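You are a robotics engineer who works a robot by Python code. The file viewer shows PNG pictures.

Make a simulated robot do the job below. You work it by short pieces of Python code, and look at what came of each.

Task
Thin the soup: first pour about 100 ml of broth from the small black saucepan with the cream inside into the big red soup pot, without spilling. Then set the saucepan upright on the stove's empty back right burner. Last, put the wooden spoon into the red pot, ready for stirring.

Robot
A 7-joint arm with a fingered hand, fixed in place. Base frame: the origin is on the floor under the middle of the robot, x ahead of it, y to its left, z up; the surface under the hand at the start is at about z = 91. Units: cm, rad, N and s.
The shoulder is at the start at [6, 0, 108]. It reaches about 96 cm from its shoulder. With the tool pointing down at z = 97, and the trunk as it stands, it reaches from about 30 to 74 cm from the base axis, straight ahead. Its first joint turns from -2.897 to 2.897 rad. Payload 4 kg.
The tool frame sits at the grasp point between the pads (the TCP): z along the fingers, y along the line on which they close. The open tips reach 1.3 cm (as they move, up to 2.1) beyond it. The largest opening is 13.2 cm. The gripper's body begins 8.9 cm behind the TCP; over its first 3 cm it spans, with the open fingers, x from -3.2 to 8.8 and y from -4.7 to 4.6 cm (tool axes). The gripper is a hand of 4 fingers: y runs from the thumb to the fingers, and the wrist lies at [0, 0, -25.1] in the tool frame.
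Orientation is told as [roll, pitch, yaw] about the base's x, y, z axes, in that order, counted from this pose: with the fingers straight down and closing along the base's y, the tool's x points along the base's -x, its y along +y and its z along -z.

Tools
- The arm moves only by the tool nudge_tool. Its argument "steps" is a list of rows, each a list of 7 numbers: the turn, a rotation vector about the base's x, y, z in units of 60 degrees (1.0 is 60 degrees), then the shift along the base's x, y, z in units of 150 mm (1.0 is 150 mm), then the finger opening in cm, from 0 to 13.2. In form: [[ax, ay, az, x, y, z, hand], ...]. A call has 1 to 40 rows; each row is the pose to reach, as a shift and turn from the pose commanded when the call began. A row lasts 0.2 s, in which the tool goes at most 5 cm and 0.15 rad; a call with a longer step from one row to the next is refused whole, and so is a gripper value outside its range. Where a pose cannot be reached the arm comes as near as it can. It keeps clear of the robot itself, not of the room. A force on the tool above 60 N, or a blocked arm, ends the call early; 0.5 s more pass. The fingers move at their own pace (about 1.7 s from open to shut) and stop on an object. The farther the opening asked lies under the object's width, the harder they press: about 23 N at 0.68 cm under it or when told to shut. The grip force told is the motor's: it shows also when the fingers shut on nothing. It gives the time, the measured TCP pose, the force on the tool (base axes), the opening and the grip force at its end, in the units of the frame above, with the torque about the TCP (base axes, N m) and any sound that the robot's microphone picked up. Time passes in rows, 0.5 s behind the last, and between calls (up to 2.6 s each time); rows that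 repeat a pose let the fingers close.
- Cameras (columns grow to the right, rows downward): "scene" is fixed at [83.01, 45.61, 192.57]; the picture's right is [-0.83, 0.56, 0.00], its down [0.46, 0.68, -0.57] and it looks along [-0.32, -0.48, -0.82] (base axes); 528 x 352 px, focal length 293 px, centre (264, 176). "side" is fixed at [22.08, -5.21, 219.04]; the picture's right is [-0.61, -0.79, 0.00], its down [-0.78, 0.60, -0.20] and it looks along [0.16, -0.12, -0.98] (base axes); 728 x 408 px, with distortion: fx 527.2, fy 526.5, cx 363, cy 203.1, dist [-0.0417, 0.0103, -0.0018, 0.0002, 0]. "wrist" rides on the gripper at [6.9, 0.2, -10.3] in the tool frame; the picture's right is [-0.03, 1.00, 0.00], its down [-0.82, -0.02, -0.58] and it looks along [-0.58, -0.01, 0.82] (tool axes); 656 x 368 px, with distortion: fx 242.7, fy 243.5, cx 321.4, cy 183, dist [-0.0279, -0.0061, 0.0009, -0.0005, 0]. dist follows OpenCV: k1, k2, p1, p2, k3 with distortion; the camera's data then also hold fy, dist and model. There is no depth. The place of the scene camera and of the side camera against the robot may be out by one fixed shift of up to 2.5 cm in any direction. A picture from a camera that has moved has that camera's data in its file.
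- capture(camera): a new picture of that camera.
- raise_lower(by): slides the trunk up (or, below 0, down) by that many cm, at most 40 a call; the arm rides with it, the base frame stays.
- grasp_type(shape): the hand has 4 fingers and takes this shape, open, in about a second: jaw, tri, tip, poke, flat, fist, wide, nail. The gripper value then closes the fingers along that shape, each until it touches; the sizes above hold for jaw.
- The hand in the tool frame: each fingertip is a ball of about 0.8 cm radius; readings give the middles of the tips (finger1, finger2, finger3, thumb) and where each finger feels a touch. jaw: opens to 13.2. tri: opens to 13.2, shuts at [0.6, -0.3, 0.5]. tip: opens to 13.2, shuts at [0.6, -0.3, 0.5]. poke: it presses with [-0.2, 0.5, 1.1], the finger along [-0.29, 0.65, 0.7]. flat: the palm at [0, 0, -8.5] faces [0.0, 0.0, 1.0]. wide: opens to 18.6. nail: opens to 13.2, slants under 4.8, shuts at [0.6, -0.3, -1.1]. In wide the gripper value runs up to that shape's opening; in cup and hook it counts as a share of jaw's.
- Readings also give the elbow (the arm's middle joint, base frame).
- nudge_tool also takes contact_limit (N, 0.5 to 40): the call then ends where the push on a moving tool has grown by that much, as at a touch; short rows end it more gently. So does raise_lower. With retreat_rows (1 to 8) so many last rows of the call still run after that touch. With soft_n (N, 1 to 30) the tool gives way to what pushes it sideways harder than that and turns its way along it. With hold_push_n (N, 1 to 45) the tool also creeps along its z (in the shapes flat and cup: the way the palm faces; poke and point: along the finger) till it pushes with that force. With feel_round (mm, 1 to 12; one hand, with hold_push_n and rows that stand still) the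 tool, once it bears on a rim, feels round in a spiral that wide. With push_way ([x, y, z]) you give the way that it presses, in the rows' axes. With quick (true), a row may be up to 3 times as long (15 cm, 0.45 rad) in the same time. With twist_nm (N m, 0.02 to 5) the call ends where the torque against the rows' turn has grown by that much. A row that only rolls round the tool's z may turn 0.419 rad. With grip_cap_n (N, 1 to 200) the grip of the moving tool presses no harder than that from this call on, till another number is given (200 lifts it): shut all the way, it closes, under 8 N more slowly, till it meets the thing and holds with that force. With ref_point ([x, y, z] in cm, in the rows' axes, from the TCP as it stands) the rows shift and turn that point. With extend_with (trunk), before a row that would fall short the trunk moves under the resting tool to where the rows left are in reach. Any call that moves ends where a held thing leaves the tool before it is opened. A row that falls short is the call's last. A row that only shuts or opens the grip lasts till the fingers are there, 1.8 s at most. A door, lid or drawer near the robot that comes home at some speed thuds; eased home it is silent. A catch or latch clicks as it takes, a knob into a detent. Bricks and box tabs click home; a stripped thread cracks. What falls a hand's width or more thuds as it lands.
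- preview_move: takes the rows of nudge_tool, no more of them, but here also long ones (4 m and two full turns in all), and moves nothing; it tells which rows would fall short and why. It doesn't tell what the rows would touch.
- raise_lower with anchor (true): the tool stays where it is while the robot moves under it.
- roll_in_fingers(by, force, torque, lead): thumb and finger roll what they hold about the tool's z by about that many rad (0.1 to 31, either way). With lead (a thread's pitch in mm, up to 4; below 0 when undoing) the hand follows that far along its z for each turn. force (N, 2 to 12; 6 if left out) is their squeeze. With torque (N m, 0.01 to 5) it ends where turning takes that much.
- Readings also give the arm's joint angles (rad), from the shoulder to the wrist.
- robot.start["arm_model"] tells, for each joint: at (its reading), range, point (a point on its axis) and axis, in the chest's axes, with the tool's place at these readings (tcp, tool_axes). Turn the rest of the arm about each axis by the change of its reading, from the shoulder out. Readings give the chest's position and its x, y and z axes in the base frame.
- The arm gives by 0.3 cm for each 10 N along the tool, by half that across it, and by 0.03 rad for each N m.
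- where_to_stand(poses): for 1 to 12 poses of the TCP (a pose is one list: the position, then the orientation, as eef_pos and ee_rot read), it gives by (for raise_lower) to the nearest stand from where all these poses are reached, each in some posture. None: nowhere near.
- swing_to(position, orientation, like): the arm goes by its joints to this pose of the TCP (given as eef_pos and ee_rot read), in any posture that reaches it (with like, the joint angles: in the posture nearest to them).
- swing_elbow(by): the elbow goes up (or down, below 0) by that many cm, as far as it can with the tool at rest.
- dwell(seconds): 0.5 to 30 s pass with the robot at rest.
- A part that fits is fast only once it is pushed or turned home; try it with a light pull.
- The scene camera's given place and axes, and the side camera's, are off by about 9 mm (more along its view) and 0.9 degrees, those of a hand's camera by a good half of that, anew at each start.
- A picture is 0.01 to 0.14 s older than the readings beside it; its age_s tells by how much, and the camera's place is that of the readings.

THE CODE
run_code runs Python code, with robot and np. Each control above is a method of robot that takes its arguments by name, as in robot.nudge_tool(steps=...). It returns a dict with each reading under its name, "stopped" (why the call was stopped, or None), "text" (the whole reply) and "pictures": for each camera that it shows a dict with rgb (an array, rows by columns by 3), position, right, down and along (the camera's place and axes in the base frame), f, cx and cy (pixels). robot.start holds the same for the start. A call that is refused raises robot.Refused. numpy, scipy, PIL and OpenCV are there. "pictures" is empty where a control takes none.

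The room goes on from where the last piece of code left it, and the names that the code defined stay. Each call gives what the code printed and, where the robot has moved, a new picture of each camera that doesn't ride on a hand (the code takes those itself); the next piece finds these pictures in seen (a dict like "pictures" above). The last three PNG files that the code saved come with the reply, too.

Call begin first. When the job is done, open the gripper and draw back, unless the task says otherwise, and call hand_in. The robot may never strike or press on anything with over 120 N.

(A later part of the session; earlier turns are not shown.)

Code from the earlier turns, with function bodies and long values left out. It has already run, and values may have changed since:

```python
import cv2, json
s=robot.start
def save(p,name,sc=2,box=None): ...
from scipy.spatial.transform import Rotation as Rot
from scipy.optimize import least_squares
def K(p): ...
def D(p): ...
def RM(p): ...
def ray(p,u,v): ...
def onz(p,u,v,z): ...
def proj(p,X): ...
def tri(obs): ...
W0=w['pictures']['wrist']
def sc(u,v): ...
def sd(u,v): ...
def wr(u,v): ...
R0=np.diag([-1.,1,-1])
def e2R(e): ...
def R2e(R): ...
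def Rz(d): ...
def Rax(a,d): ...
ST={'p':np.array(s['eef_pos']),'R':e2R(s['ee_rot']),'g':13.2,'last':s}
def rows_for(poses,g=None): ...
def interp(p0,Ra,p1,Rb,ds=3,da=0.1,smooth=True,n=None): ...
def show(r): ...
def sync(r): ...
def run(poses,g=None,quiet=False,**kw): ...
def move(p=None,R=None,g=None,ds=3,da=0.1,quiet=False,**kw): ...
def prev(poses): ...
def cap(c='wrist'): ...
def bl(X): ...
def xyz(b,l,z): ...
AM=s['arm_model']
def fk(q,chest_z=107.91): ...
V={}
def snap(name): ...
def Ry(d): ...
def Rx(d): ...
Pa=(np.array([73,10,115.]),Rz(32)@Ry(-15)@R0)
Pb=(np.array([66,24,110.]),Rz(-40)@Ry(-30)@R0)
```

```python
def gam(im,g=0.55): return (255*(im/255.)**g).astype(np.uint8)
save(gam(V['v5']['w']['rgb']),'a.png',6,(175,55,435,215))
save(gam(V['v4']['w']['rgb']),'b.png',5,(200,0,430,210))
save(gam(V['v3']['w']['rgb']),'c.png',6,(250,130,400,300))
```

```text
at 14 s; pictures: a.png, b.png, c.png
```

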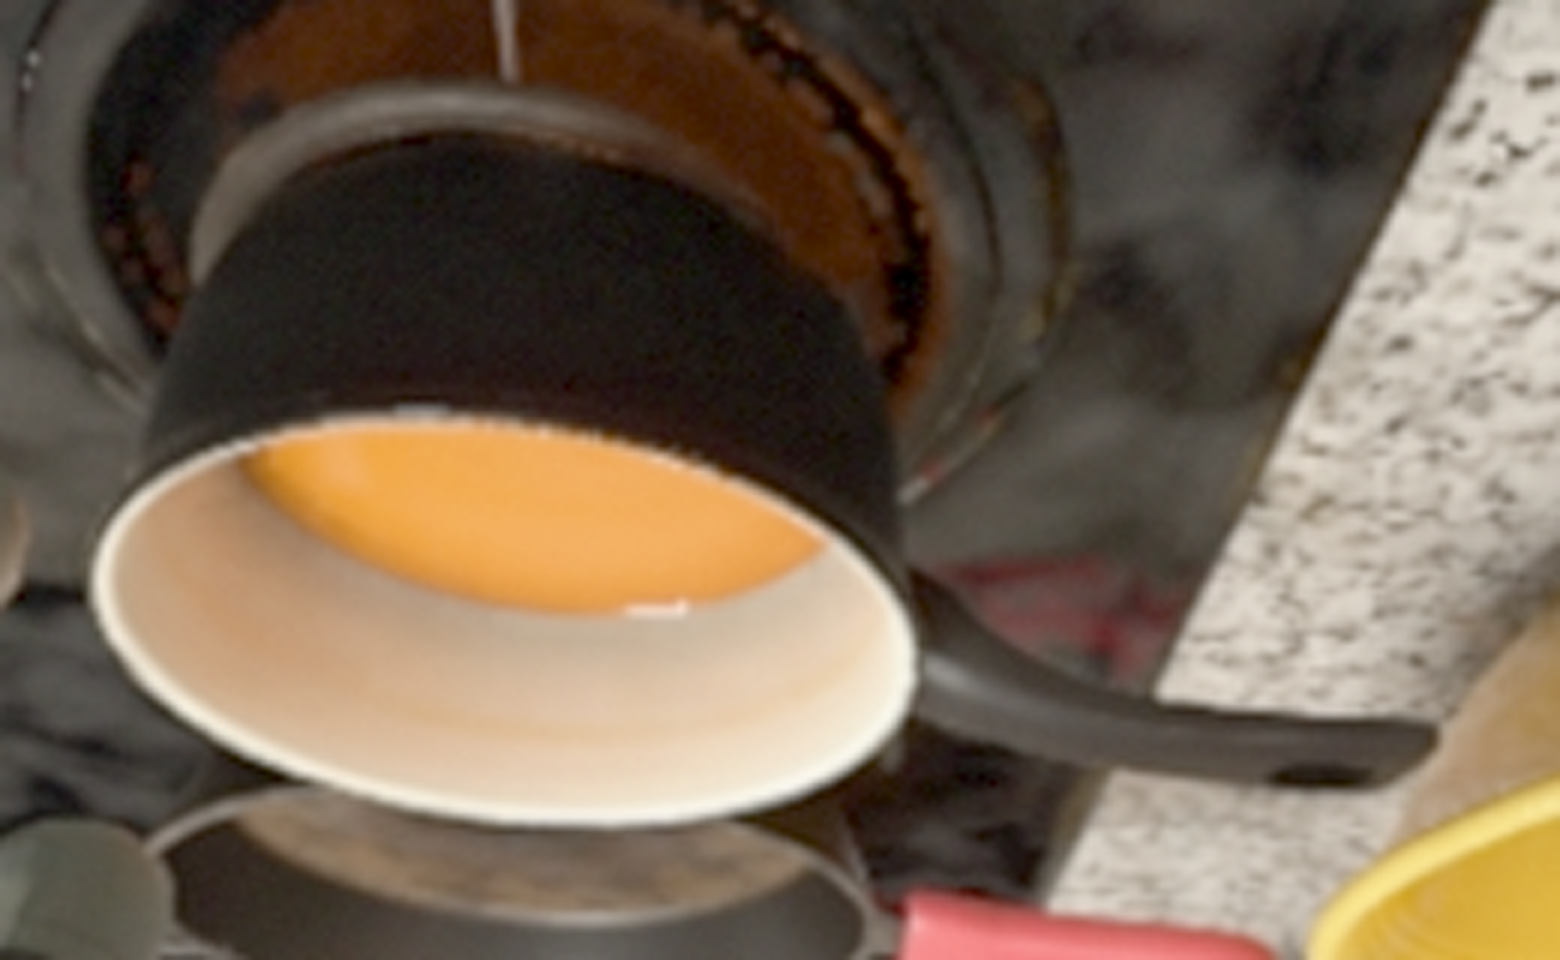

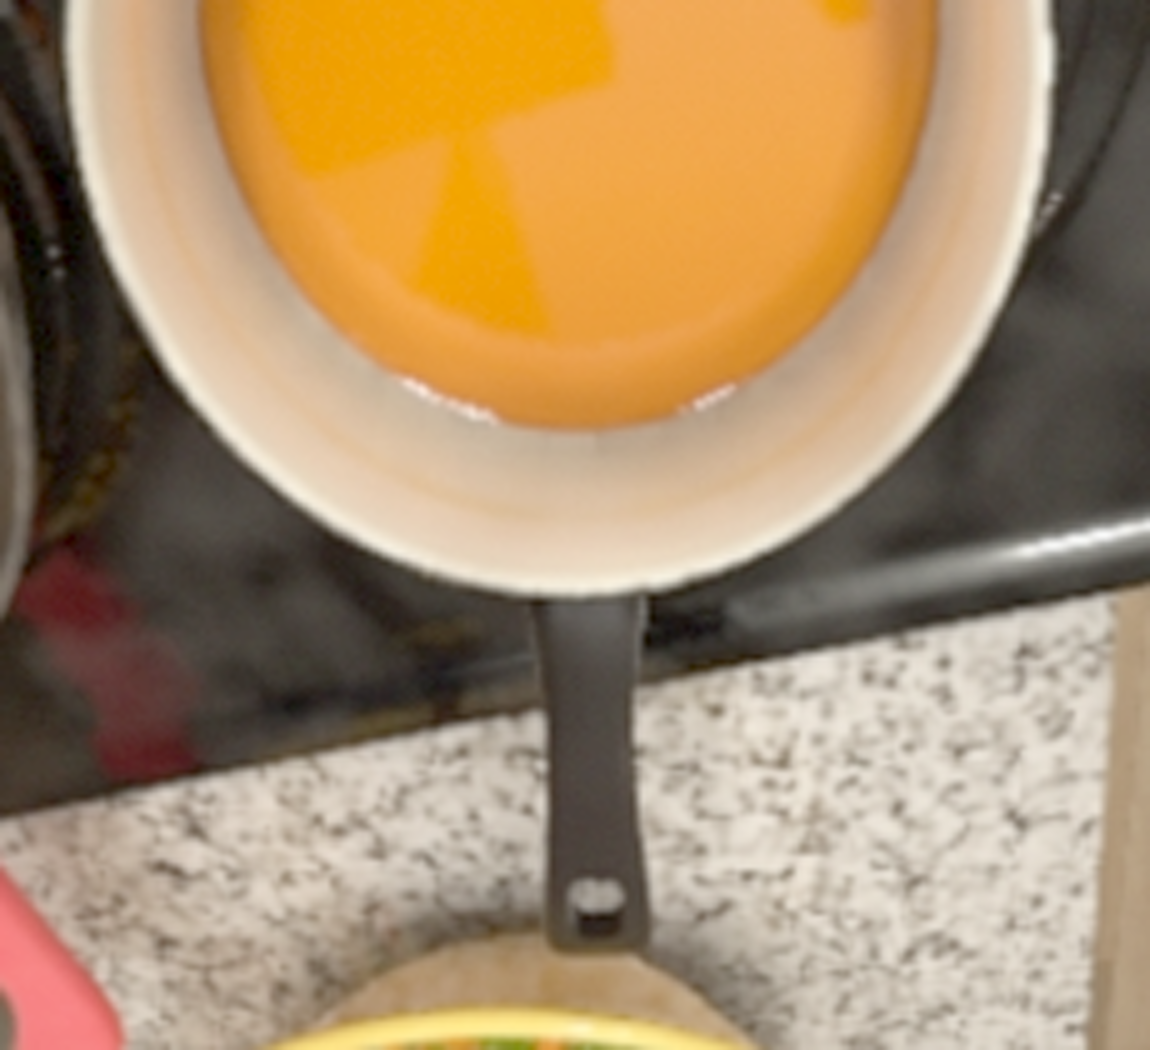

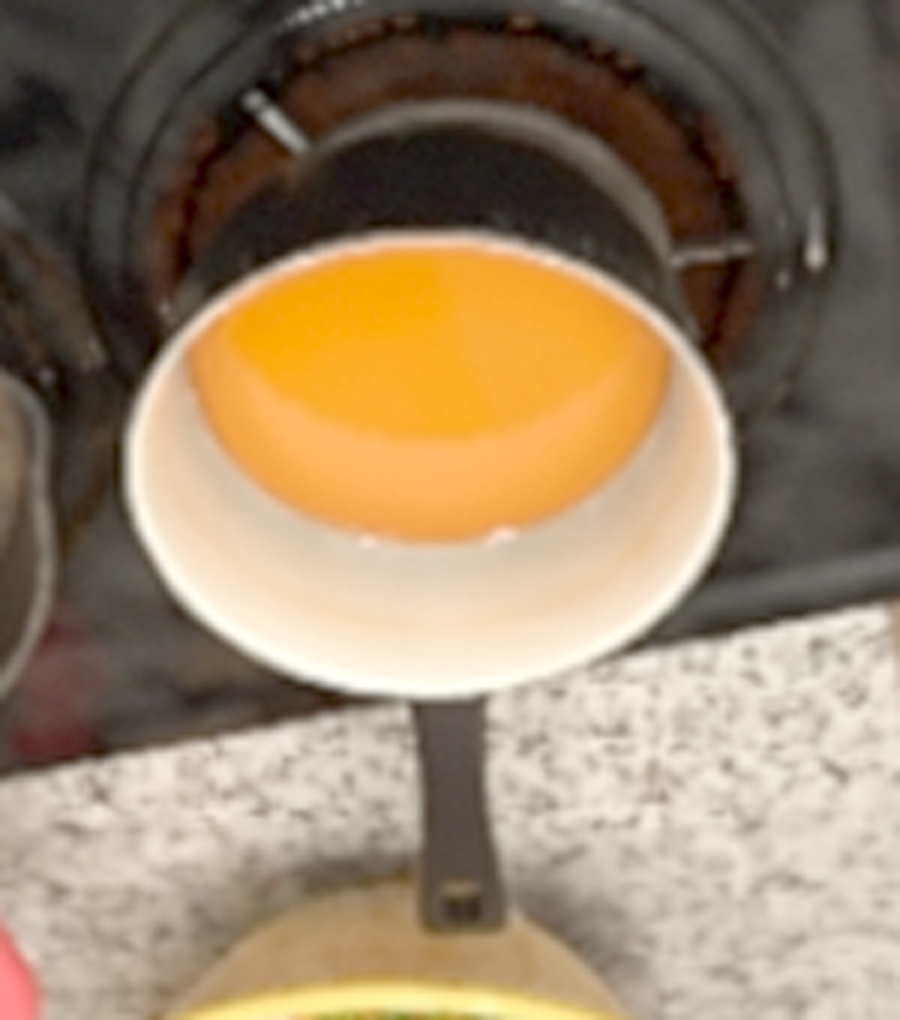

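```python
from scipy.ndimage import map_coordinates
CAM={'w0':W0,'sc':V['v5']['sc'],'sd':V['v5']['sd']}
for k in('v1','v2','v3','v4','v5'): CAM[k]=V[k]['w']
def z_(u,v,s_,x0=0,y0=0): return ((u+.5)/s_-.5+x0,(v+.5)/s_-.5+y0)
def circ(c,r,n=72,a0=0,a1=360):
    a=np.radians(np.linspace(a0,a1,n,endpoint=False)); return np.c_[c[0]+r*np.cos(a),c[1]+r*np.sin(a),np.full(n,c[2])]
def edge_pts(p,mask_fn,seed,sc=4):
    im=cv2.resize(p['rgb'],None,fx=sc,fy=sc,interpolation=cv2.INTER_CUBIC).astype(float)
    m=mask_fn(im).astype(np.uint8)
    n,lab=cv2.connectedComponents(m); L=lab[int(seed[1]*sc),int(seed[0]*sc)]
    cs,_=cv2.findContours((lab==L).astype(np.uint8),cv2.RETR_EXTERNAL,cv2.CHAIN_APPROX_NONE)
    c=max(cs,key=len)[:,0].astype(float); return (c+.5)/sc-.5
rim={};bro={}
seeds={'v2':(410,240),'v3':(322,195),'v4':(312,40),'v5':(265,140),'sd':(195,182),'sc':(232,243)}
outs=[]
for k,sd_ in seeds.items():
    p=CAM[k]
    c=edge_pts(p,lambda im:(im[...,0]>115),sd_); 
    b=edge_pts(p,lambda im:(im[...,0]>150)&(im[...,2]<0.36*im[...,0]),sd_)
    rim[k]=c;bro[k]=b
    im=cv2.resize(p['rgb'],None,fx=4,fy=4,interpolation=cv2.INTER_CUBIC)
    for q in c: cv2.circle(im,tuple(((q+.5)*4-.5).round().astype(int)),0,(0,255,0),1)
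    for q in b: cv2.circle(im,tuple(((q+.5)*4-.5).round().astype(int)),0,(0,0,255),1)
    x,y=int(sd_[0]*4),int(sd_[1]*4); im=np.pad(im,((300,300),(400,400),(0,0)))
    outs.append(im[y+50:y+650,x+100:x+700])
save(np.vstack([np.hstack(outs[:3]),np.hstack(outs[3:])]),'a.png',1)
```

```text
at 14 s; pictures: a.png
```

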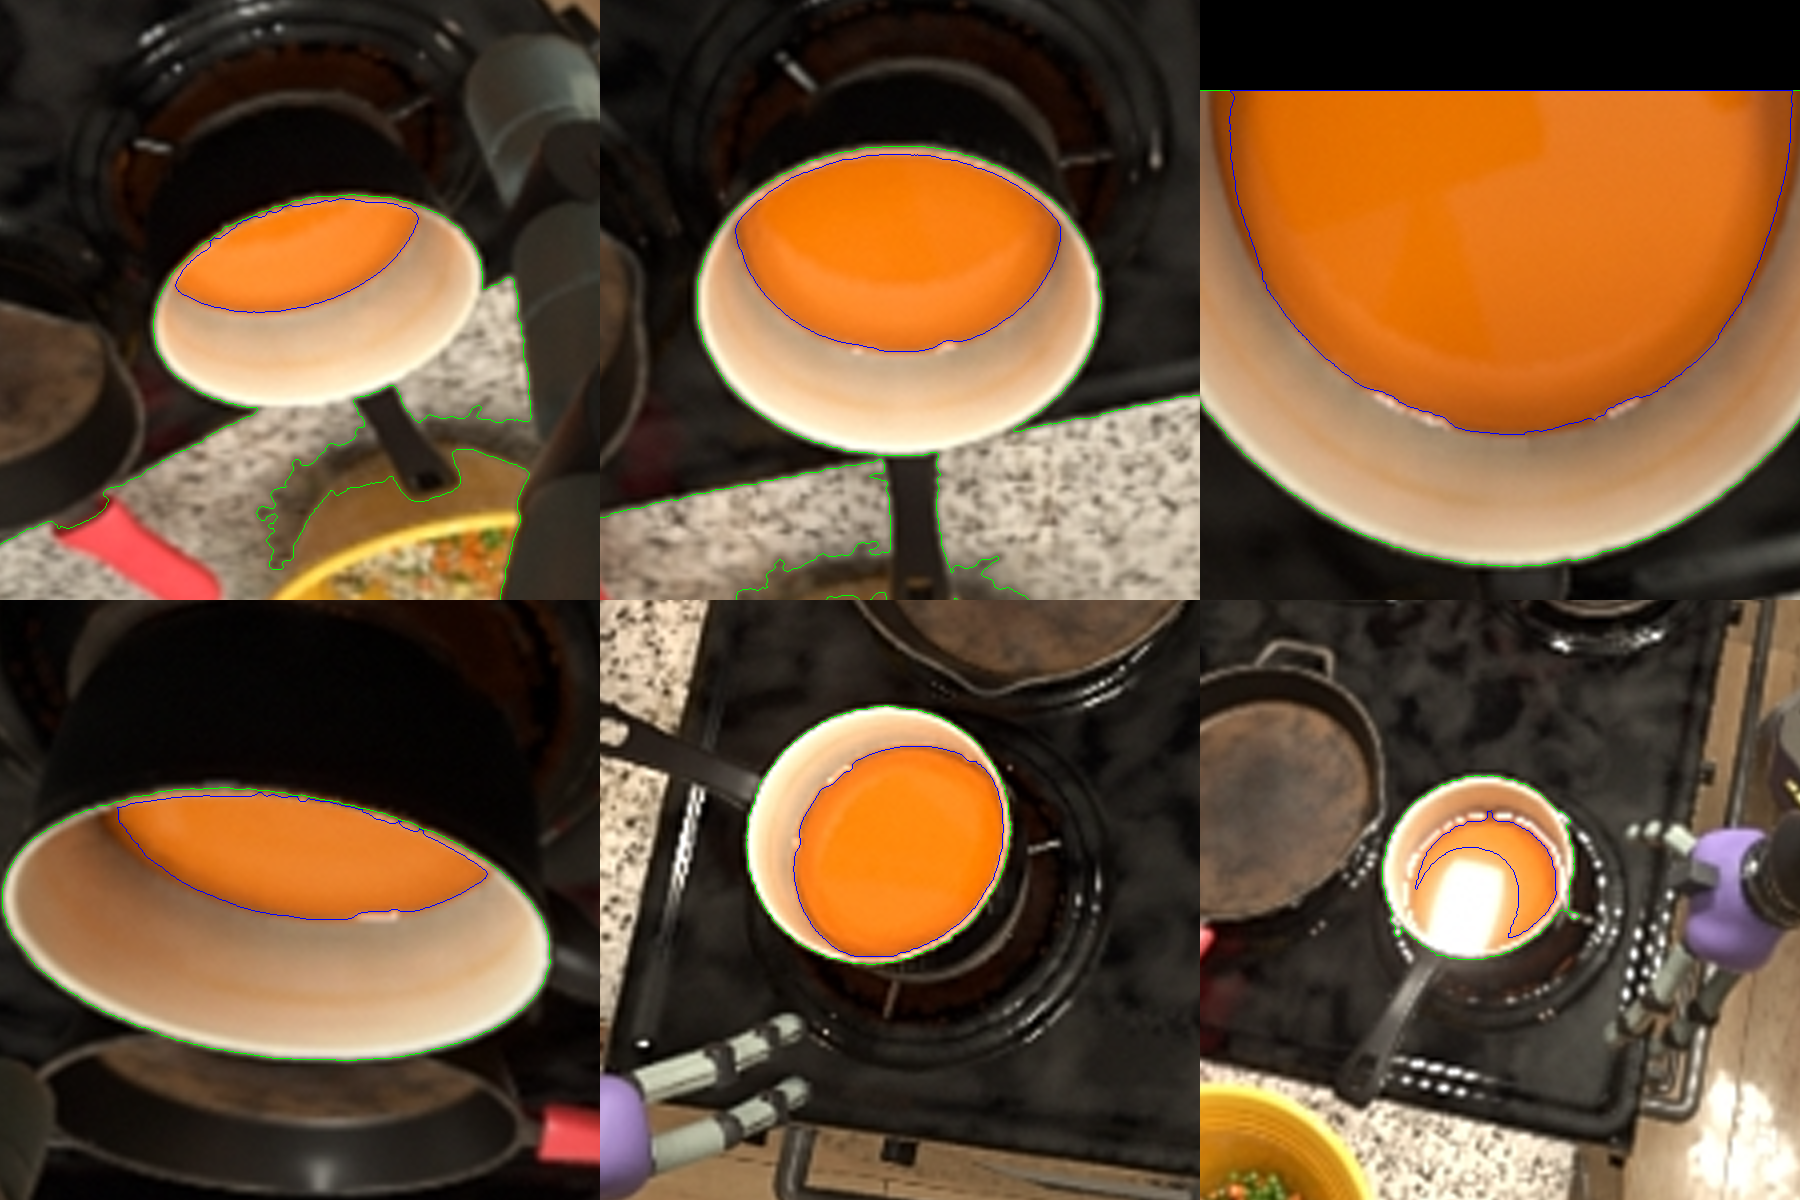

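```python
PTS={
 'burner':{'sc':z_(600,474,3),'sd':z_(925,288,2.5),'w0':z_(634,419,2),'v1':z_(564,476,2),'v2':z_(368,378,2)},
 'hole':{'v4':z_(597,907,5,200,0),'v3':z_(460,902,6,250,130),'v5':z_(1315,772,6,175,55),'sd':z_(178,215,8,100,125)},
 'w1':{'v5':z_(518,92,2),'v3':z_(750,248,6,250,130),'sd':z_(735,790,8,100,125),'sc':z_(603,447,8,180,205),'v2':z_(886,404,2)},
 'w2':{'v3':z_(250,95,6,250,130),'sd':z_(1080,441,8,100,125),'v2':z_(737,428,2)},
 'spoontip':{'sc':z_(705,254,3),'w0':z_(240,113,2),'v1':z_(42,119,2),'sd':(580,148)},
 'skh':{'sc':z_(402,905,3),'sd':z_(304,194,2.5),'v3':z_(501,606,2),'v4':z_(436,430,2),'v5':z_(776,433,2),'v2':z_(776,658,2)},
 'cfl':{'sd':z_(302,605,2.5),'v3':z_(836,449,2),'v4':z_(913,221,2),'sc':z_(797,945,3)},
}
potrim={'w0':[z_(*q,2) for q in[(651,300),(800,177),(920,272),(765,418),(690,222),(890,350),(690,390),(885,203)]],
        'v1':[z_(*q,2) for q in[(536,350),(735,193),(899,325),(700,493),(600,234),(850,235),(850,435),(580,447)]],
        'v2':[z_(*q,2) for q in[(147,50),(440,358),(615,170),(200,220),(570,305),(585,50)]],
        'sd':[z_(*q,2.5) for q in[(812,520),(945,391),(1080,520),(945,654)]],
        'sc':[z_(*q,3) for q in[(692,435),(778,361),(866,420),(780,494)]]}
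def corr(p,d):
    M=RM(p); M2=Rot.from_rotvec(d[3:]).as_matrix().T@M
    q=dict(p); q['position']=np.array(p['position'])+M.T@d[:3]; q['right'],q['down'],q['along']=M2; return q
def camk(k,x): return corr(CAM[k],x[6:12] if k=='sc' else x[12:18] if k=='sd' else x[:6])
def rays(p,uv):
    x=cv2.undistortPoints(np.array(uv,float).reshape(-1,1,2),K(p),D(p))[:,0]
    return np.c_[x,np.ones(len(x))]@RM(p)
def cres(p,uv,c):
    P=proj(p,circ(c[:3],c[3],240)); T=np.roll(P,-1,0)-np.roll(P,1,0);T/=np.linalg.norm(T,axis=1)[:,None]
    i=np.argmin(((np.array(uv)[:,None]-P[None])**2).sum(2),1); d=np.array(uv)-P[i]
    return d[:,0]*T[i,1]-d[:,1]*T[i,0]
rimS={}
for k,c in rim.items():
    c=c[c[:,1]>1]
    if k=='v2': c=c[(c[:,1]<250)&(c[:,0]<452)&(c[:,0]>370)|((c[:,0]<385)&(c[:,0]>370)&(c[:,1]<270))]
    if k=='v3': c=c[(c[:,1]<233)&(abs(c[:,0]-322)<54)]
    rimS[k]=c[np.linspace(0,len(c)-1,24).astype(int)]
names=list(PTS)
x0=np.r_[np.zeros(18),[72.5,8.2,100,7],[39,-21.4,104,11.5],np.concatenate([tri([(CAM[k],*uv) for k,uv in PTS[n].items()])[0] for n in names])]
def res(x):
    r=[x[:3]/0.4,x[3:6]/0.007,x[6:9]/1.5,x[9:12]/0.012,x[12:15]/1.5,x[15:18]/0.012]
    C={k:camk(k,x) for k in CAM}
    for k,c in rimS.items(): r.append(cres(C[k],c,x[18:22])/1.0)
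    for k,c in potrim.items(): r.append(cres(C[k],c,x[22:26])/1.0)
    for i,n in enumerate(names):
        for k,uv in PTS[n].items(): r.append((proj(C[k],x[26+3*i:29+3*i])[0]-uv)/1.0)
    return np.concatenate(r)
sol=least_squares(res,x0,loss='soft_l1',x_scale='jac');X=sol.x
print(np.sqrt(np.mean(sol.fun**2)))
np.set_printoptions(precision=3)
print('wrist',X[:6],'\nsc',X[6:12],'\nsd',X[12:18]);print('pan',X[18:22],'pot',X[22:26])
for i,n in enumerate(names): print(n,X[26+3*i:29+3*i],{k:(proj(camk(k,X),X[26+3*i:29+3*i])[0]-uv).round(1).tolist() for k,uv in PTS[n].items()})
for k,c in rimS.items(): print(k,np.abs(cres(camk(k,X),c,X[18:22])).mean())
for k,c in potrim.items(): print(k,cres(camk(k,X),c,X[22:26]).round(1))
show(robot.dwell(seconds=2))
```

```text
0.571081757295348
wrist [-0.217  0.237  1.098  0.009  0.001  0.004] 
sc [ 0.615 -0.601 -1.001  0.001  0.001 -0.006] 
sd [ 0.29  -0.812 -0.2   -0.    -0.011 -0.002]
pan [ 72.268   8.799 101.254   7.754] pot [ 39.359 -21.562 104.819  12.007]
burner [ 61.336 -35.952  93.246] {'sc': [0.0, 0.4], 'sd': [0.3, -0.1], 'w0': [0.2, -0.7], 'v1': [0.3, -0.4], 'v2': [-0.3, 1.3]}
hole [ 87.438  18.178 101.231] {'v4': [-0.1, 0.2], 'v3': [0.2, -0.3], 'v5': [-0.2, -0.0], 'sd': [-0.2, -0.1]}
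w1 [65.648 15.986 93.332] {'v5': [-0.1, 0.3], 'v3': [0.1, -0.2], 'sd': [-1.2, 0.3], 'sc': [0.5, 0.5], 'v2': [-0.6, -0.4]}
w2 [67.841  0.944 94.047] {'v3': [-0.2, 0.3], 'sd': [0.4, 0.1], 'v2': [0.2, -0.2]}
spoontip [ 22.555 -72.943  91.91 ] {'sc': [-0.6, 0.0], 'w0': [-0.5, -0.7], 'v1': [0.1, 0.3], 'sd': [-0.9, 0.2]}
skh [104.267   8.272 100.358] {'sc': [-1.7, 0.7], 'sd': [0.5, -0.2], 'v3': [1.2, 0.2], 'v4': [0.8, -0.1], 'v5': [-2.0, 1.4], 'v2': [-0.4, -0.4]}
cfl [72.447 32.189 92.936] {'sd': [0.5, -0.2], 'v3': [0.4, 0.8], 'v4': [0.0, -0.5], 'sc': [-0.4, 0.7]}
v2 0.19411043308594608
v3 0.22469861050837814
v4 0.14458741155739932
v5 0.2457928374479927
sd 0.1252307048285568
sc 0.6559499534718051
w0 [ 0.1  1.  -0.3 -1.6 -0.7  1.3  1.1  0.5]
v1 [-0.2 -0.  -1.1  0.2 -1.3  0.7 -0.1  1.3]
v2 [-0.5  0.1 -0.  -0.3 -0.5  0.1]
sd [-0.   0.9  1.2 -0. ]
sc [ 0.1  0.8  0.8 -0.7]
{'stopped': None, 'clock': 16.3, 'eef_pos': [65.64, 24.1, 110.1], 'ee_rot': [-0.003, -0.524, -0.694], 'wrist_force': [0.0, -0.3, -0.4], 'ft_torque': [0.05, -0.01, 0.02], 'gripper_width': 13.18, 'grasp_force': 0.2, 'joint angles': [-0.255, 0.754, 0.642, 1.075, -0.958, 1.428, 0.016], 'elbow': [31.98, 8.8, 132.76]}
at 16 s; pictures: scene, side
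```

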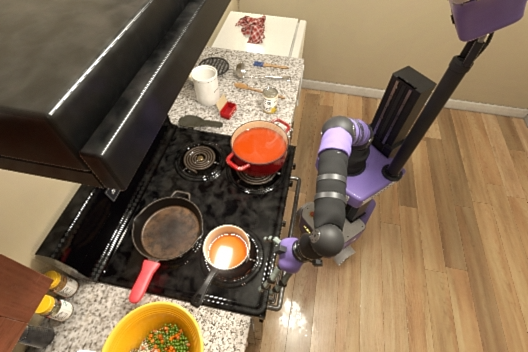

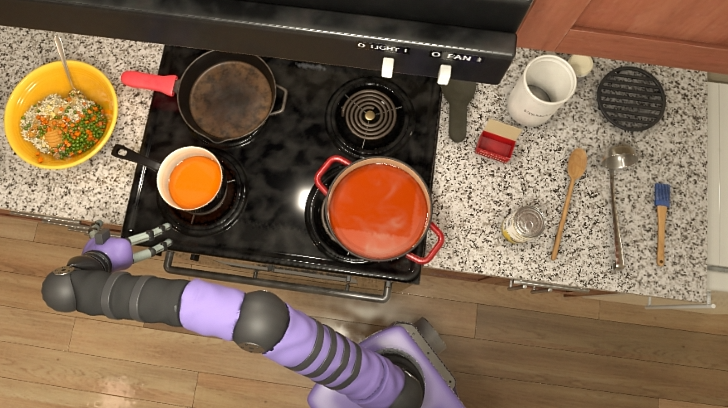

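```python
def CW(p): return corr(p,X[:6])
def CSC(p): return corr(p,X[6:12])
def CSD(p): return corr(p,X[12:18])
C={k:camk(k,X) for k in CAM}
pc=X[18:21].copy(); hole=X[29:32].copy()
hd=hole-pc;hd[2]=0;print('hole dist',np.linalg.norm(hd));hd/=np.linalg.norm(hd);hn=np.array([-hd[1],hd[0],0]);print('handle az',np.degrees(np.arctan2(hd[1],hd[0])))
def onplane(p,uv,P0,n):
    o,d=ray(p,*uv);return o+d*((P0-o)@n)/(d@n)
def loc(P): return np.array([(P-pc)@hd,(P-pc)@hn,P[2]])
print('v5 lower silhouette (near side, n=+0.8)')
for q in [(912,570),(960,620),(1020,660),(1100,690),(1200,708),(1300,716),(1400,720),(1435,735)]: print(loc(onplane(C['v5'],z_(*q,6,175,55),pc+0.8*hn,hn)))
print('v5 upper silhouette (far side n=-0.9)')
for q in [(915,715),(980,740),(1050,762),(1110,772),(1200,782),(1300,787),(1385,785)]: print(loc(onplane(C['v5'],z_(*q,6,175,55),pc-0.9*hn,hn)))
print('v4 widths')
for l,r_,y,z in [(533,645,605,100.0),(545,637,680,100.5),(550,634,760,100.9),(548,642,850,101.1),(546,651,930,101.2),(555,642,951,101.2)]:
    print(loc(onz(C['v4'],*z_(l,y,5,200,0),z)),loc(onz(C['v4'],*z_(r_,y,5,200,0),z)))
# broth circle
bs={'v2':bro['v2'],'v3':bro['v3'],'v4':bro['v4'],'v5':bro['v5'],'sd':bro['sd']}
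sel={}
for k,b in bs.items():
    dd=np.abs(cres(C[k],b,X[18:22])); m=(dd>(4 if k!='v5' else 6))&(b[:,1]>(50 if k=='v4' else 2)); sel[k]=b[m][::10]
so=least_squares(lambda c:np.concatenate([cres(C[k],b,c) for k,b in sel.items()]),[72.3,8.8,96,7.2],loss='soft_l1');print('broth',so.x,np.abs(so.fun).mean())
BRO0=so.x
r=V['v5']['r'];Rm=e2R(r['ee_rot']);tips=np.array(r['eef_pos'])+np.array(r['fingertips'])@Rm.T
im=cv2.resize(gam(CAM['v5']['rgb']),None,fx=2.5,fy=2.5,interpolation=cv2.INTER_CUBIC)
def dr(im,p,P,col,sc,rad=2,off=(0,0)):
    for q in proj(p,P):
        if np.all(np.abs(q)<5000): cv2.circle(im,tuple(((q-off+.5)*sc-.5).round().astype(int)),rad,col,-1)
dr(im,C['v5'],tips,(0,255,0),2.5,4);dr(im,CAM['v5'],tips,(255,0,0),2.5,4)
for z,rr,col in[(93.9,6.8,(255,255,0)),(93.9,7.5,(0,255,255))]: dr(im,C['v5'],circ([pc[0],pc[1],z],rr),col,2.5,1)
save(im,'a.png',1)
print(tips)
for kk,CC in (('sd',C['sd']),('sc',C['sc'])):
    im=cv2.resize(CAM[kk]['rgb'],None,fx=8,fy=8,interpolation=cv2.INTER_CUBIC);dr(im,CC,tips,(255,0,0),8,4)
    u,v=(proj(CC,tips).mean(0)*8).astype(int); save(im[v-300:v+300,u-450:u+450],kk+'.png',1)
```

```text
hole dist 17.83604595412246
handle az 31.72753856537935
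v5 lower silhouette (near side, n=+0.8)
[ 7.865  0.8   98.03 ]
[ 8.929  0.8   99.109]
[10.276  0.8   99.886]
[ 12.125   0.8   100.347]
[ 14.55    0.8   100.444]
[ 17.117   0.8   100.284]
[ 19.84    0.8   100.006]
[ 20.754   0.8   100.273]
v5 upper silhouette (far side n=-0.9)
[  8.432  -0.9   100.631]
[  9.941  -0.9   101.042]
[ 11.599  -0.9   101.368]
[ 13.067  -0.9   101.431]
[ 15.351  -0.9   101.399]
[ 18.025  -0.9   101.199]
[ 20.441  -0.9   100.852]
v4 widths
[  8.852  -1.153 100.   ] [  8.921   1.358 100.   ]
[ 10.571  -0.977 100.5  ] [ 10.63    1.158 100.5  ]
[ 12.693  -0.977 100.9  ] [ 12.752   1.066 100.9  ]
[ 15.642  -1.199 101.1  ] [ 15.715   1.25  101.1  ]
[ 18.764  -1.441 101.2  ] [ 18.854   1.494 101.2  ]
[ 19.705  -1.242 101.2  ] [ 19.782   1.241 101.2  ]
broth [72.24   8.832 95.703  6.988] 0.45621385145467525
[[ 69.335  30.613 108.829]
 [ 71.785  28.674 110.599]
 [ 62.388  17.33  110.538]
 [ 59.868  19.301 108.795]]
at 16 s; pictures: a.png, sd.png, sc.png
```

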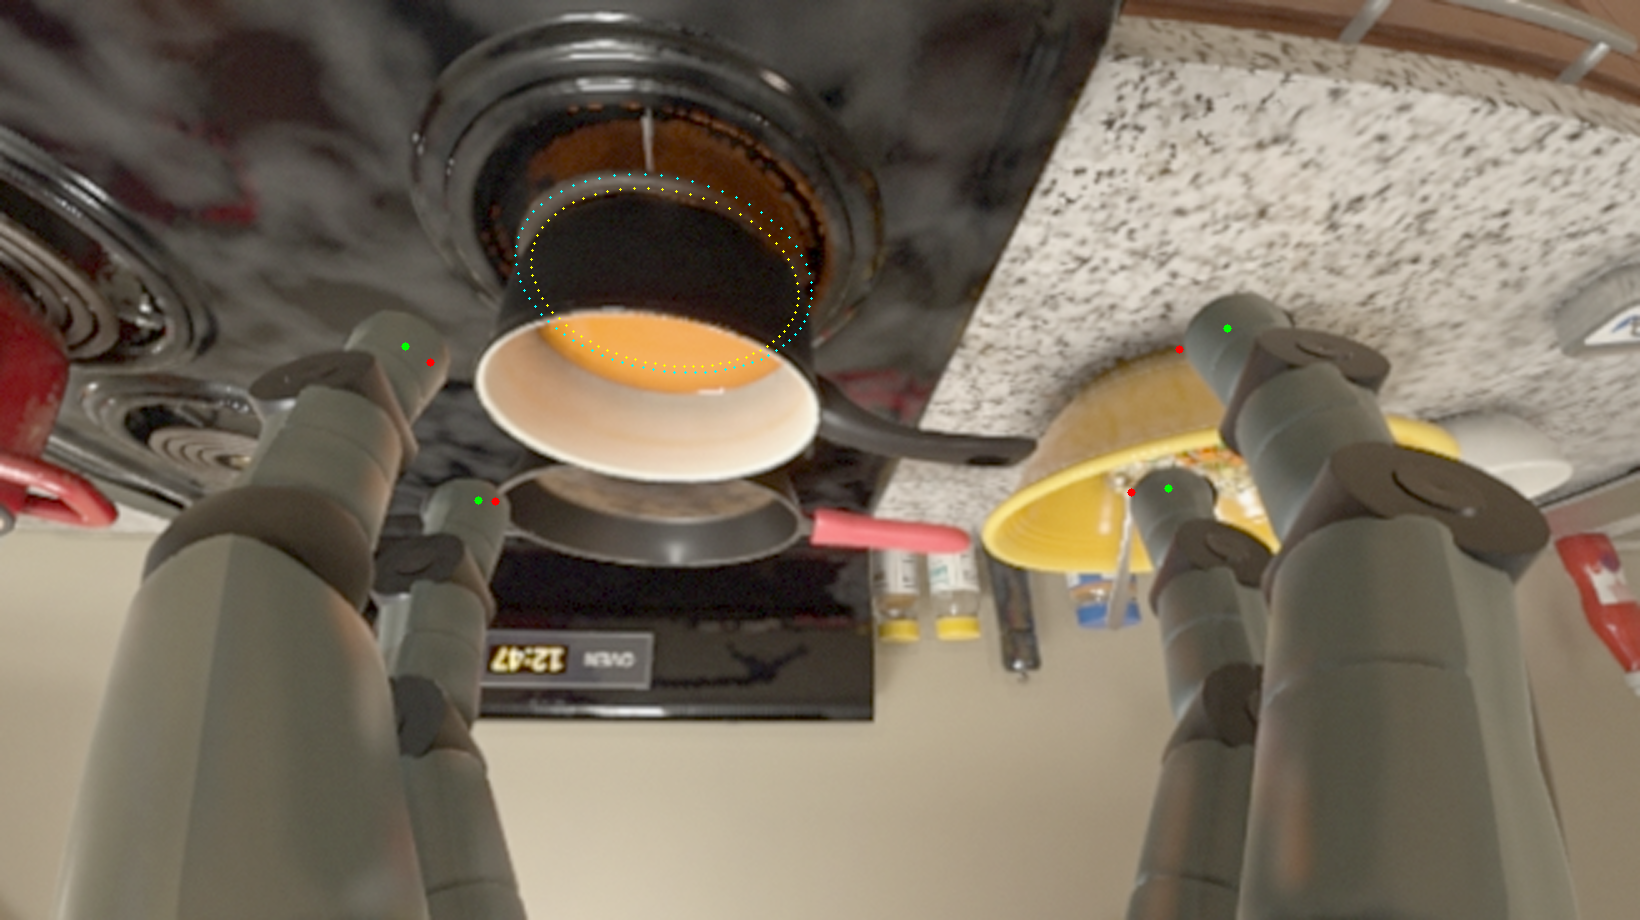

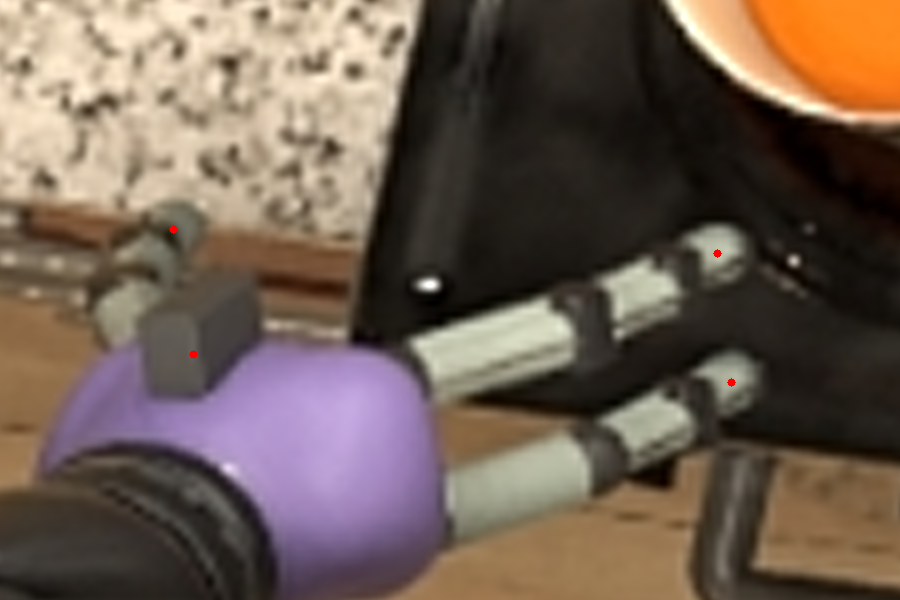

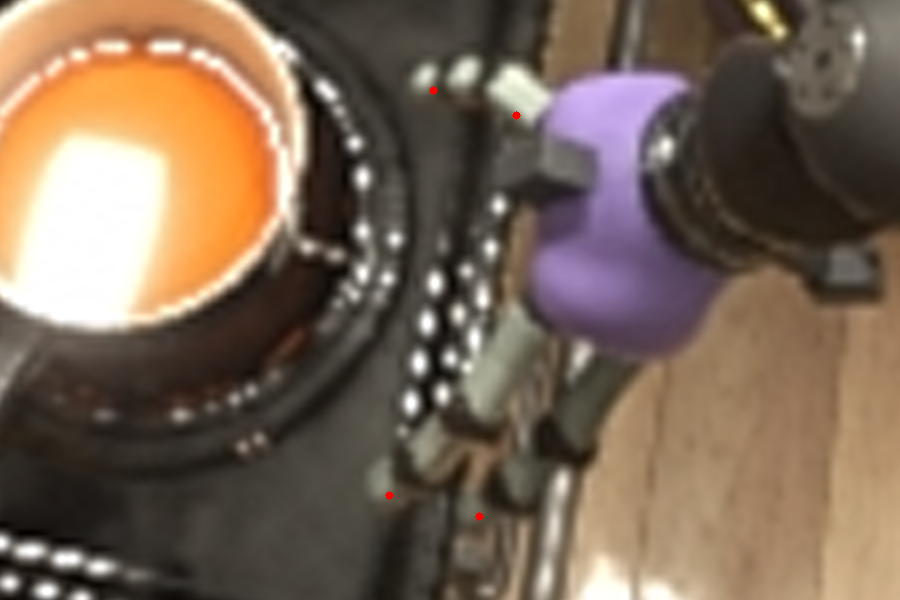

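```python
sync(ST['last'])
r=robot.grasp_type(shape='wide');print(r['text'])
ST['g']=r['gripper_width']
def grip(g,n=1,**kw):
    r=run([(ST['p'],ST['R'],g)]*n,quiet=True,**kw); return r
pics=[cap()]
r=grip(14.8,3);print(r['text']);pics.append(cap());sdp=cap('side');scp=cap('scene')
save(gam(pics[0]['rgb']),'a.png',2);save(gam(pics[1]['rgb']),'b.png',2)
save(np.hstack([cv2.resize(sdp['rgb'][200:300,60:200],None,fx=6,fy=6,interpolation=cv2.INTER_CUBIC),cv2.resize(scp['rgb'][210:310,240:340],None,fx=6,fy=6,interpolation=cv2.INTER_CUBIC)]),'c.png',1)
```

```text
clock: 17.2
eef_pos: [65.64, 24.1, 110.1]
ee_rot: [-0.003, -0.524, -0.694]
wrist_force: [-0.5, 0.0, -0.8]
ft_torque: [-0.02, 0.01, 0.01]
gripper_width: 18.54
grasp_force: 0.0
shape: wide
fingertips: [[1.81, 10.2, -1.18], [-1.79, 10.16, -1.18], [-1.75, -10.08, -1.24], [1.84, -10.14, -1.38]]
joint angles: [-0.255, 0.754, 0.641, 1.075, -0.958, 1.428, 0.016]
elbow: [31.98, 8.8, 132.76]
trunk travel left (down, up): [-52.5, 6.5]
chest position: [-0.04, 0.02, 108.06]
chest axes: [[1.0, 0.0001, -0.0002], [-0.0001, 1.0, -0.0001], [0.0002, 0.0001, 1.0]]
clock: 18.8
eef_pos: [65.64, 24.1, 110.1]
ee_rot: [-0.003, -0.524, -0.694]
wrist_force: [-0.2, -0.1, -0.3]
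mean force: [0.05, -0.01, -0.09]
ft_torque: [0.0, 0.03, 0.03]
gripper_width: 14.46
grasp_force: 0.0
shape: wide
fingertips: [[1.8, 8.05, 0.11], [-1.79, 8.15, 0.13], [-1.82, -8.07, 0.09], [1.8, -8.26, 0.1]]
joint angles: [-0.255, 0.754, 0.641, 1.075, -0.958, 1.428, 0.016]
elbow: [31.98, 8.8, 132.76]
joints allow a turn about the tool's z of: [3.142, -3.142]
trunk travel left (down, up): [-52.5, 6.5]
chest position: [-0.04, 0.02, 108.06]
chest axes: [[1.0, 0.0001, -0.0002], [-0.0001, 1.0, -0.0001], [0.0002, 0.0001, 1.0]]
at 19 s; pictures: scene, side, a.png, b.png, c.png
```

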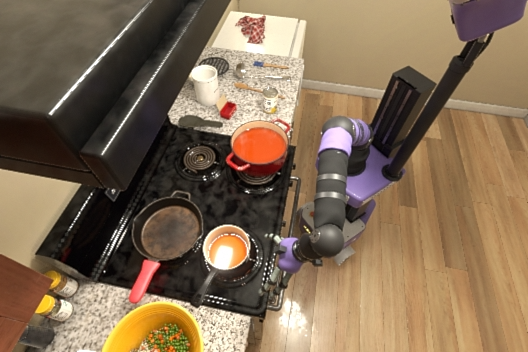

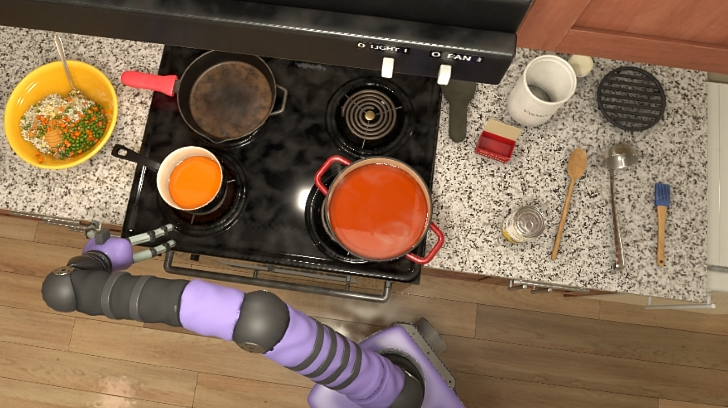

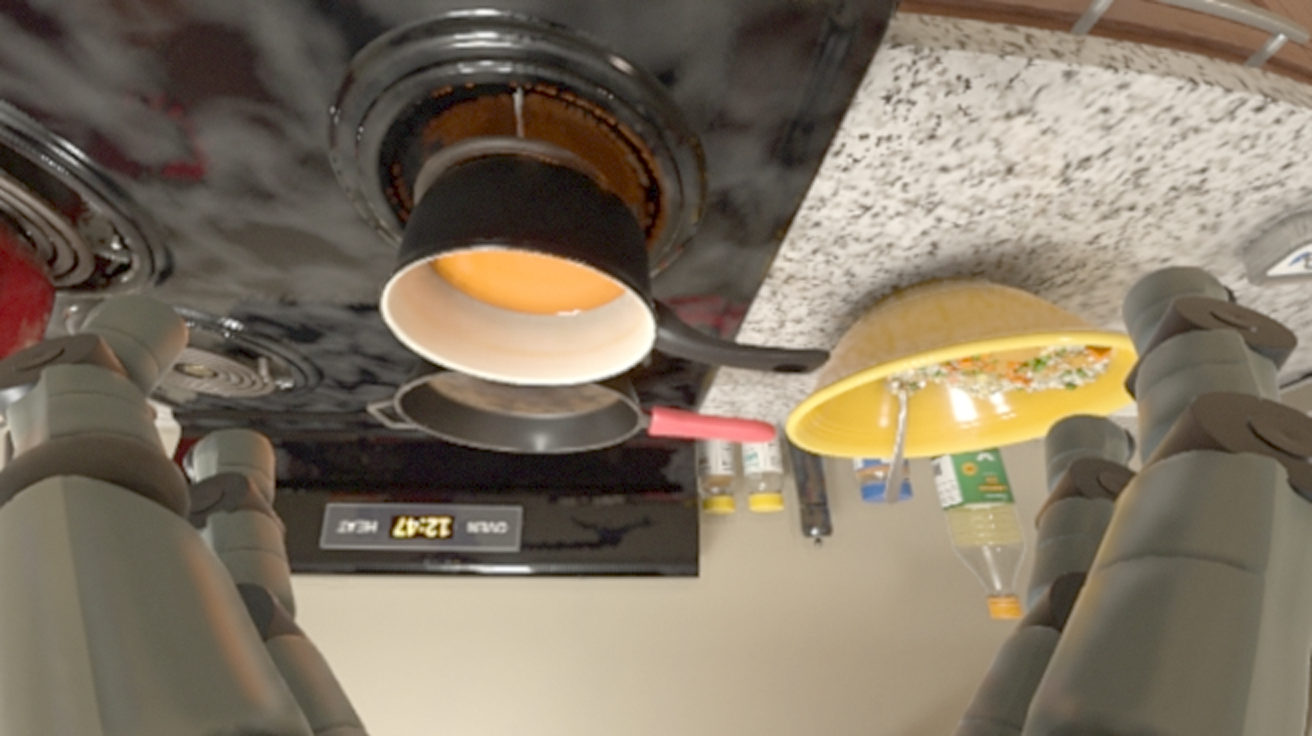

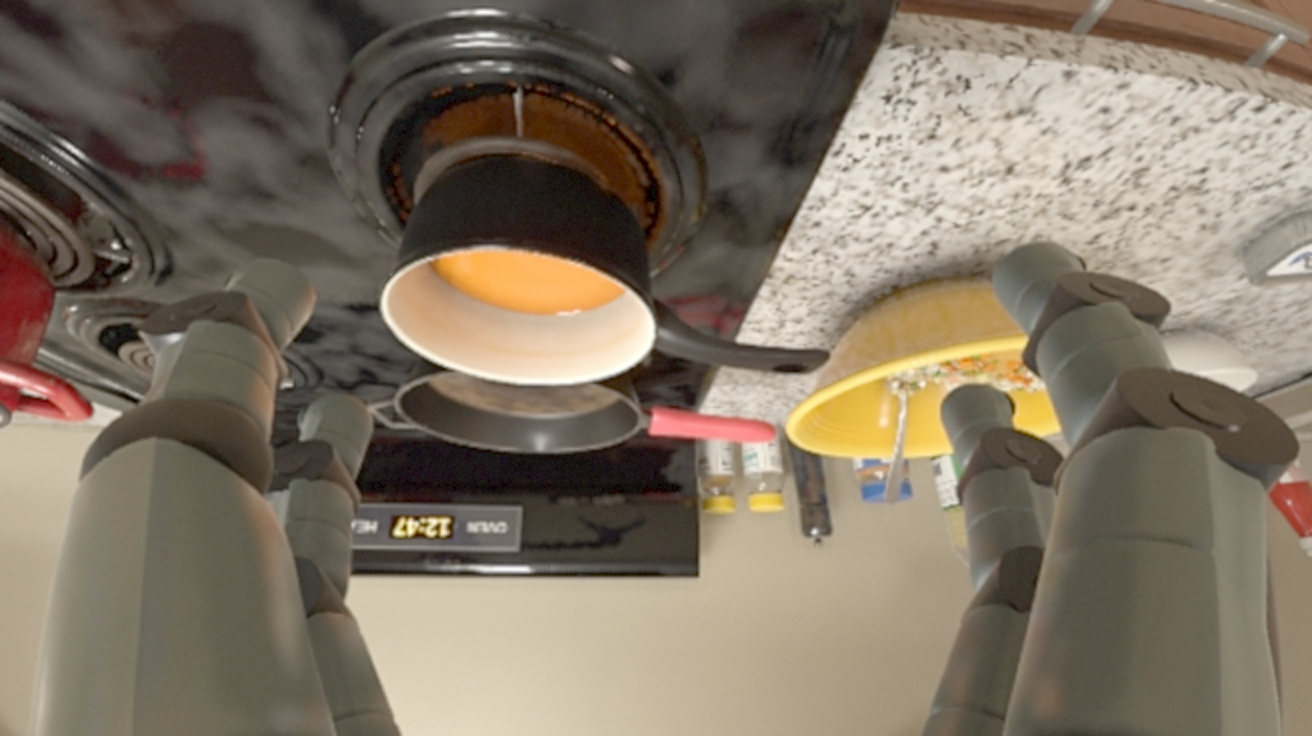

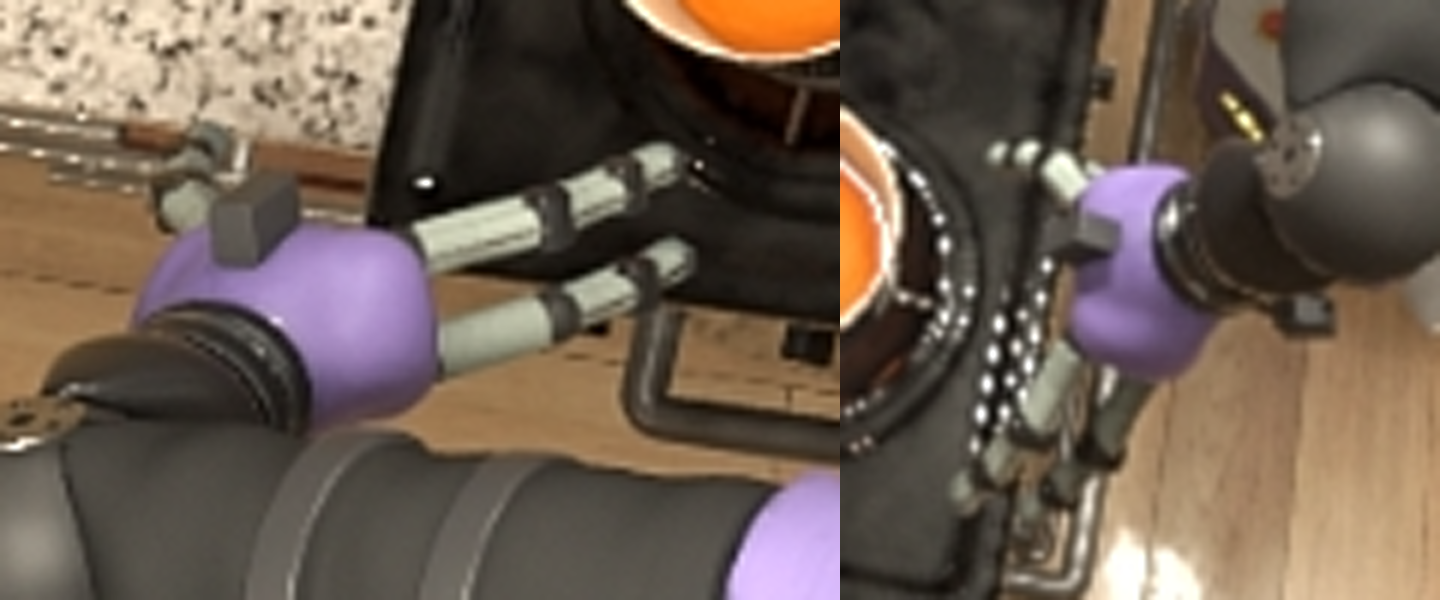

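```python
r=ST['last'];Rm=e2R(r['ee_rot']);pm=np.array(r['eef_pos'])
def toolplane(p,uv,xv):
    P=onplane(CW(p),uv,pm+Rm[:,0]*xv,Rm[:,0]);return (P-pm)@Rm
for nm,p,qs in[('14.5',pics[1],[(1112,290),(1203,408)]),('18.5',pics[0],[(1235,320),(1280,432)]),('13.2',CAM['v5'],[(1058,281),(1150,393)])]:
    print(nm,[toolplane(p,z_(*q,2),2.65) for q in qs])
print('inner edge f1',[toolplane(pics[1],z_(*q,2),1.8) for q in[(993,275),(1012,320),(1040,385),(1068,450),(1040,540),(1005,735)]])
print('inner edge f2',[toolplane(pics[1],z_(*q,2),-1.8) for q in[(941,405),(955,460),(968,530),(975,590),(925,735)]])
for q in [(420,245),(550,210),(632,180),(665,162)]:
    P=onplane(CSD(sdp),z_(*q,6,60,200),pm-1.8*Rm[:,0],Rm[:,0]);print((P-pm)@Rm)
```

```text
14.5 [array([ 2.65 ,  7.354, -2.764]), array([ 2.65 ,  6.125, -5.653])]
18.5 [array([ 2.65 ,  8.562, -3.745]), array([ 2.65 ,  6.691, -6.086])]
13.2 [array([ 2.65 ,  6.759, -2.36 ]), array([ 2.65 ,  5.783, -5.324])]
inner edge f1 [array([ 1.8  ,  7.15 , -0.339]), array([ 1.8  ,  6.377, -2.204]), array([ 1.8  ,  5.616, -4.08 ]), array([ 1.8  ,  5.095, -5.391]), array([ 1.8  ,  3.898, -6.639]), array([ 1.8  ,  2.547, -8.307])]
inner edge f2 [array([-1.8  ,  7.259, -0.215]), array([-1.8  ,  6.629, -2.096]), array([-1.8  ,  5.938, -3.907]), array([-1.8  ,  5.415, -5.112]), array([-1.8  ,  3.6  , -7.184])]
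[-1.8   -3.217 -7.942]
[-1.8   -6.105 -4.458]
[-1.8   -7.731 -1.432]
[-1.8   -8.194  0.386]
at 19 s; pictures: none, as the robot has not moved
```

```python
sk={'sd':[z_(*q,2.5) for q in[(443,240),(455,175),(500,138),(660,150),(691,215),(680,285),(630,338),(480,320)]],
    'sc':[z_(*q,3) for q in[(398,670),(440,610),(510,589),(580,607),(608,660),(570,760),(490,782),(420,750)]],
    'v2':[z_(*q,2) for q in[(530,565),(560,520),(640,502),(715,520),(741,565),(640,626),(565,608)]],
    'v5':[z_(*q,2) for q in[(400,392),(450,435),(540,452),(620,440),(645,415)]],
    'v4':[z_(*q,2) for q in[(0,190),(100,258),(200,288),(385,40)]]}
so=least_squares(lambda c:np.concatenate([cres(C[k],b,c) for k,b in sk.items()]),[88,-8,98,13],loss='soft_l1');print('skillet',so.x,np.abs(so.fun).mean());SK=so.x
print('spout',onz(C['sd'],*z_(545,358,2.5),SK[2]),loc(onz(C['sd'],*z_(545,358,2.5),SK[2])))
print('helper',onz(C['sd'],*z_(717,225,2.5),SK[2]),onz(C['sd'],*z_(710,278,2.5),SK[2]))
print('pot handle L',tri([(C['sd'],*z_(828,397,2.5)),(C['v2'],*z_(478,394,2)),(C['v1'],*z_(712,514,2)),(C['sc'],*z_(686,484,3))]),tri([(C['sd'],*z_(793,452,2.5)),(C['v2'],*z_(558,375,2)),(C['v1'],*z_(790,500,2)),(C['sc'],*z_(722,506,3))]))
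soup={'v1':[z_(*q,2) for q in[(555,325),(600,420),(700,455),(800,432),(866,320)]],'v2':[z_(*q,2) for q in[(212,60),(240,180),(450,322),(540,293)]],'w0':[z_(*q,2) for q in[(660,310),(750,388),(850,345),(897,265)]],'sc':[z_(*q,3) for q in[(700,440),(778,383),(860,432)]]}
so=least_squares(lambda c:np.concatenate([cres(C[k],b,c) for k,b in soup.items()]),[39,-21,100,11],loss='soft_l1');print('soup',so.x,np.abs(so.fun).mean());SOUP=so.x
print('spoon end',onz(C['sd'],554,259,92),'bowl',onz(C['sd'],578,162,92))
print('back panel', bl(tri([(C['v5'],*z_(698,575,2)),(C['sc'],*z_(107,765,3))])[0]))
r=robot.where_to_stand(poses=[[72.27,8.8,100,0,0,np.radians(-148.3)],[72.27,8.8,106,0,0,np.radians(-148.3)],[61.3,-36,100,0,0,np.radians(-148.3)],[61.3,-36,108,0,0,np.radians(-148.3)]]);print(r['text'])
```

```text
skillet [ 85.718 -10.058  98.806  12.521] 1.2652474681768995
spout [76.248 -1.173 98.806] [ -1.858 -10.575  98.806]
helper [ 77.293 -22.323  98.806] [ 73.195 -18.575  98.806]
pot handle L (array([ 55.09, -20.31, 103.79]), [0.37, 0.21, 0.5, 0.38]) (array([ 53.  , -14.25, 104.3 ]), [0.27, 0.28, 0.09, 0.24])
soup [ 39.175 -21.488 101.476  11.21 ] 0.8581704137614553
spoon end [  5.336 -49.247  92.   ] bowl [ 20.023 -70.227  92.   ]
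back panel [ 94.328  75.137 113.1  ]
by: None
at 19 s; pictures: scene, side
```

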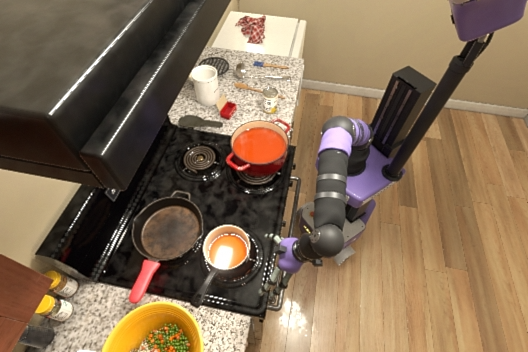

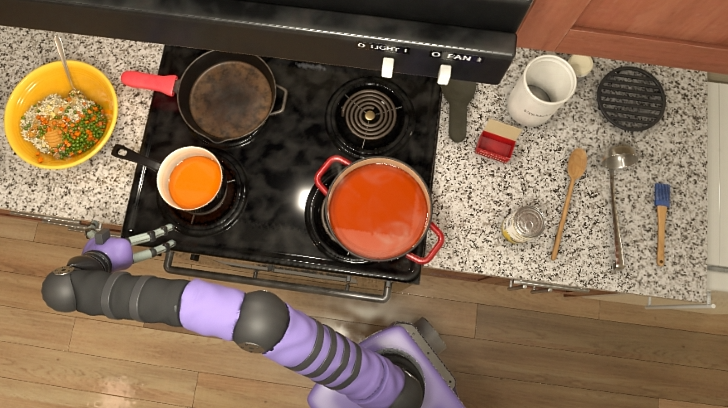

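```python
def wts(p,R):
    return robot.where_to_stand(poses=[[*map(float,p),*map(float,R2e(R))]])['text']
Rg=Rz(-148.3)@R0
for p in([72.27,8.8,100],[72.27,8.8,103],[72.27,8.8,106],[61.3,-36,100],[61.3,-36,104],[61.3,-36,108]):
    print(p,wts(p,Rg),'|',wts(p,Rz(31.7)@Ry(-8)@Rz(180)@R0))
P=np.array(AM['point']);print(np.linalg.norm(P[3]-P[1]),np.linalg.norm(P[5]-P[3]))
for q4 in (0.035,0.1,0.2,0.3,0.4,0.6):
    q=list(AM['at']);q[3]=q4;pts=fk(q)[2];print(q4,np.linalg.norm(pts[5]-pts[1]))
```

```text
[72.27, 8.8, 100] by: None | by: 0.0
[72.27, 8.8, 103] by: None | by: 0.0
[72.27, 8.8, 106] by: None | by: None
[61.3, -36, 100] by: None | by: 0.0
[61.3, -36, 104] by: None | by: None
[61.3, -36, 108] by: None | by: None
37.15271995426445 33.250440598584554
0.035 70.12221230779981
0.1 70.28915360611803
0.2 70.40143820230351
0.3 70.33829686803772
0.4 70.09988888444764
0.6 69.10011963299124
at 19 s; pictures: scene, side
```

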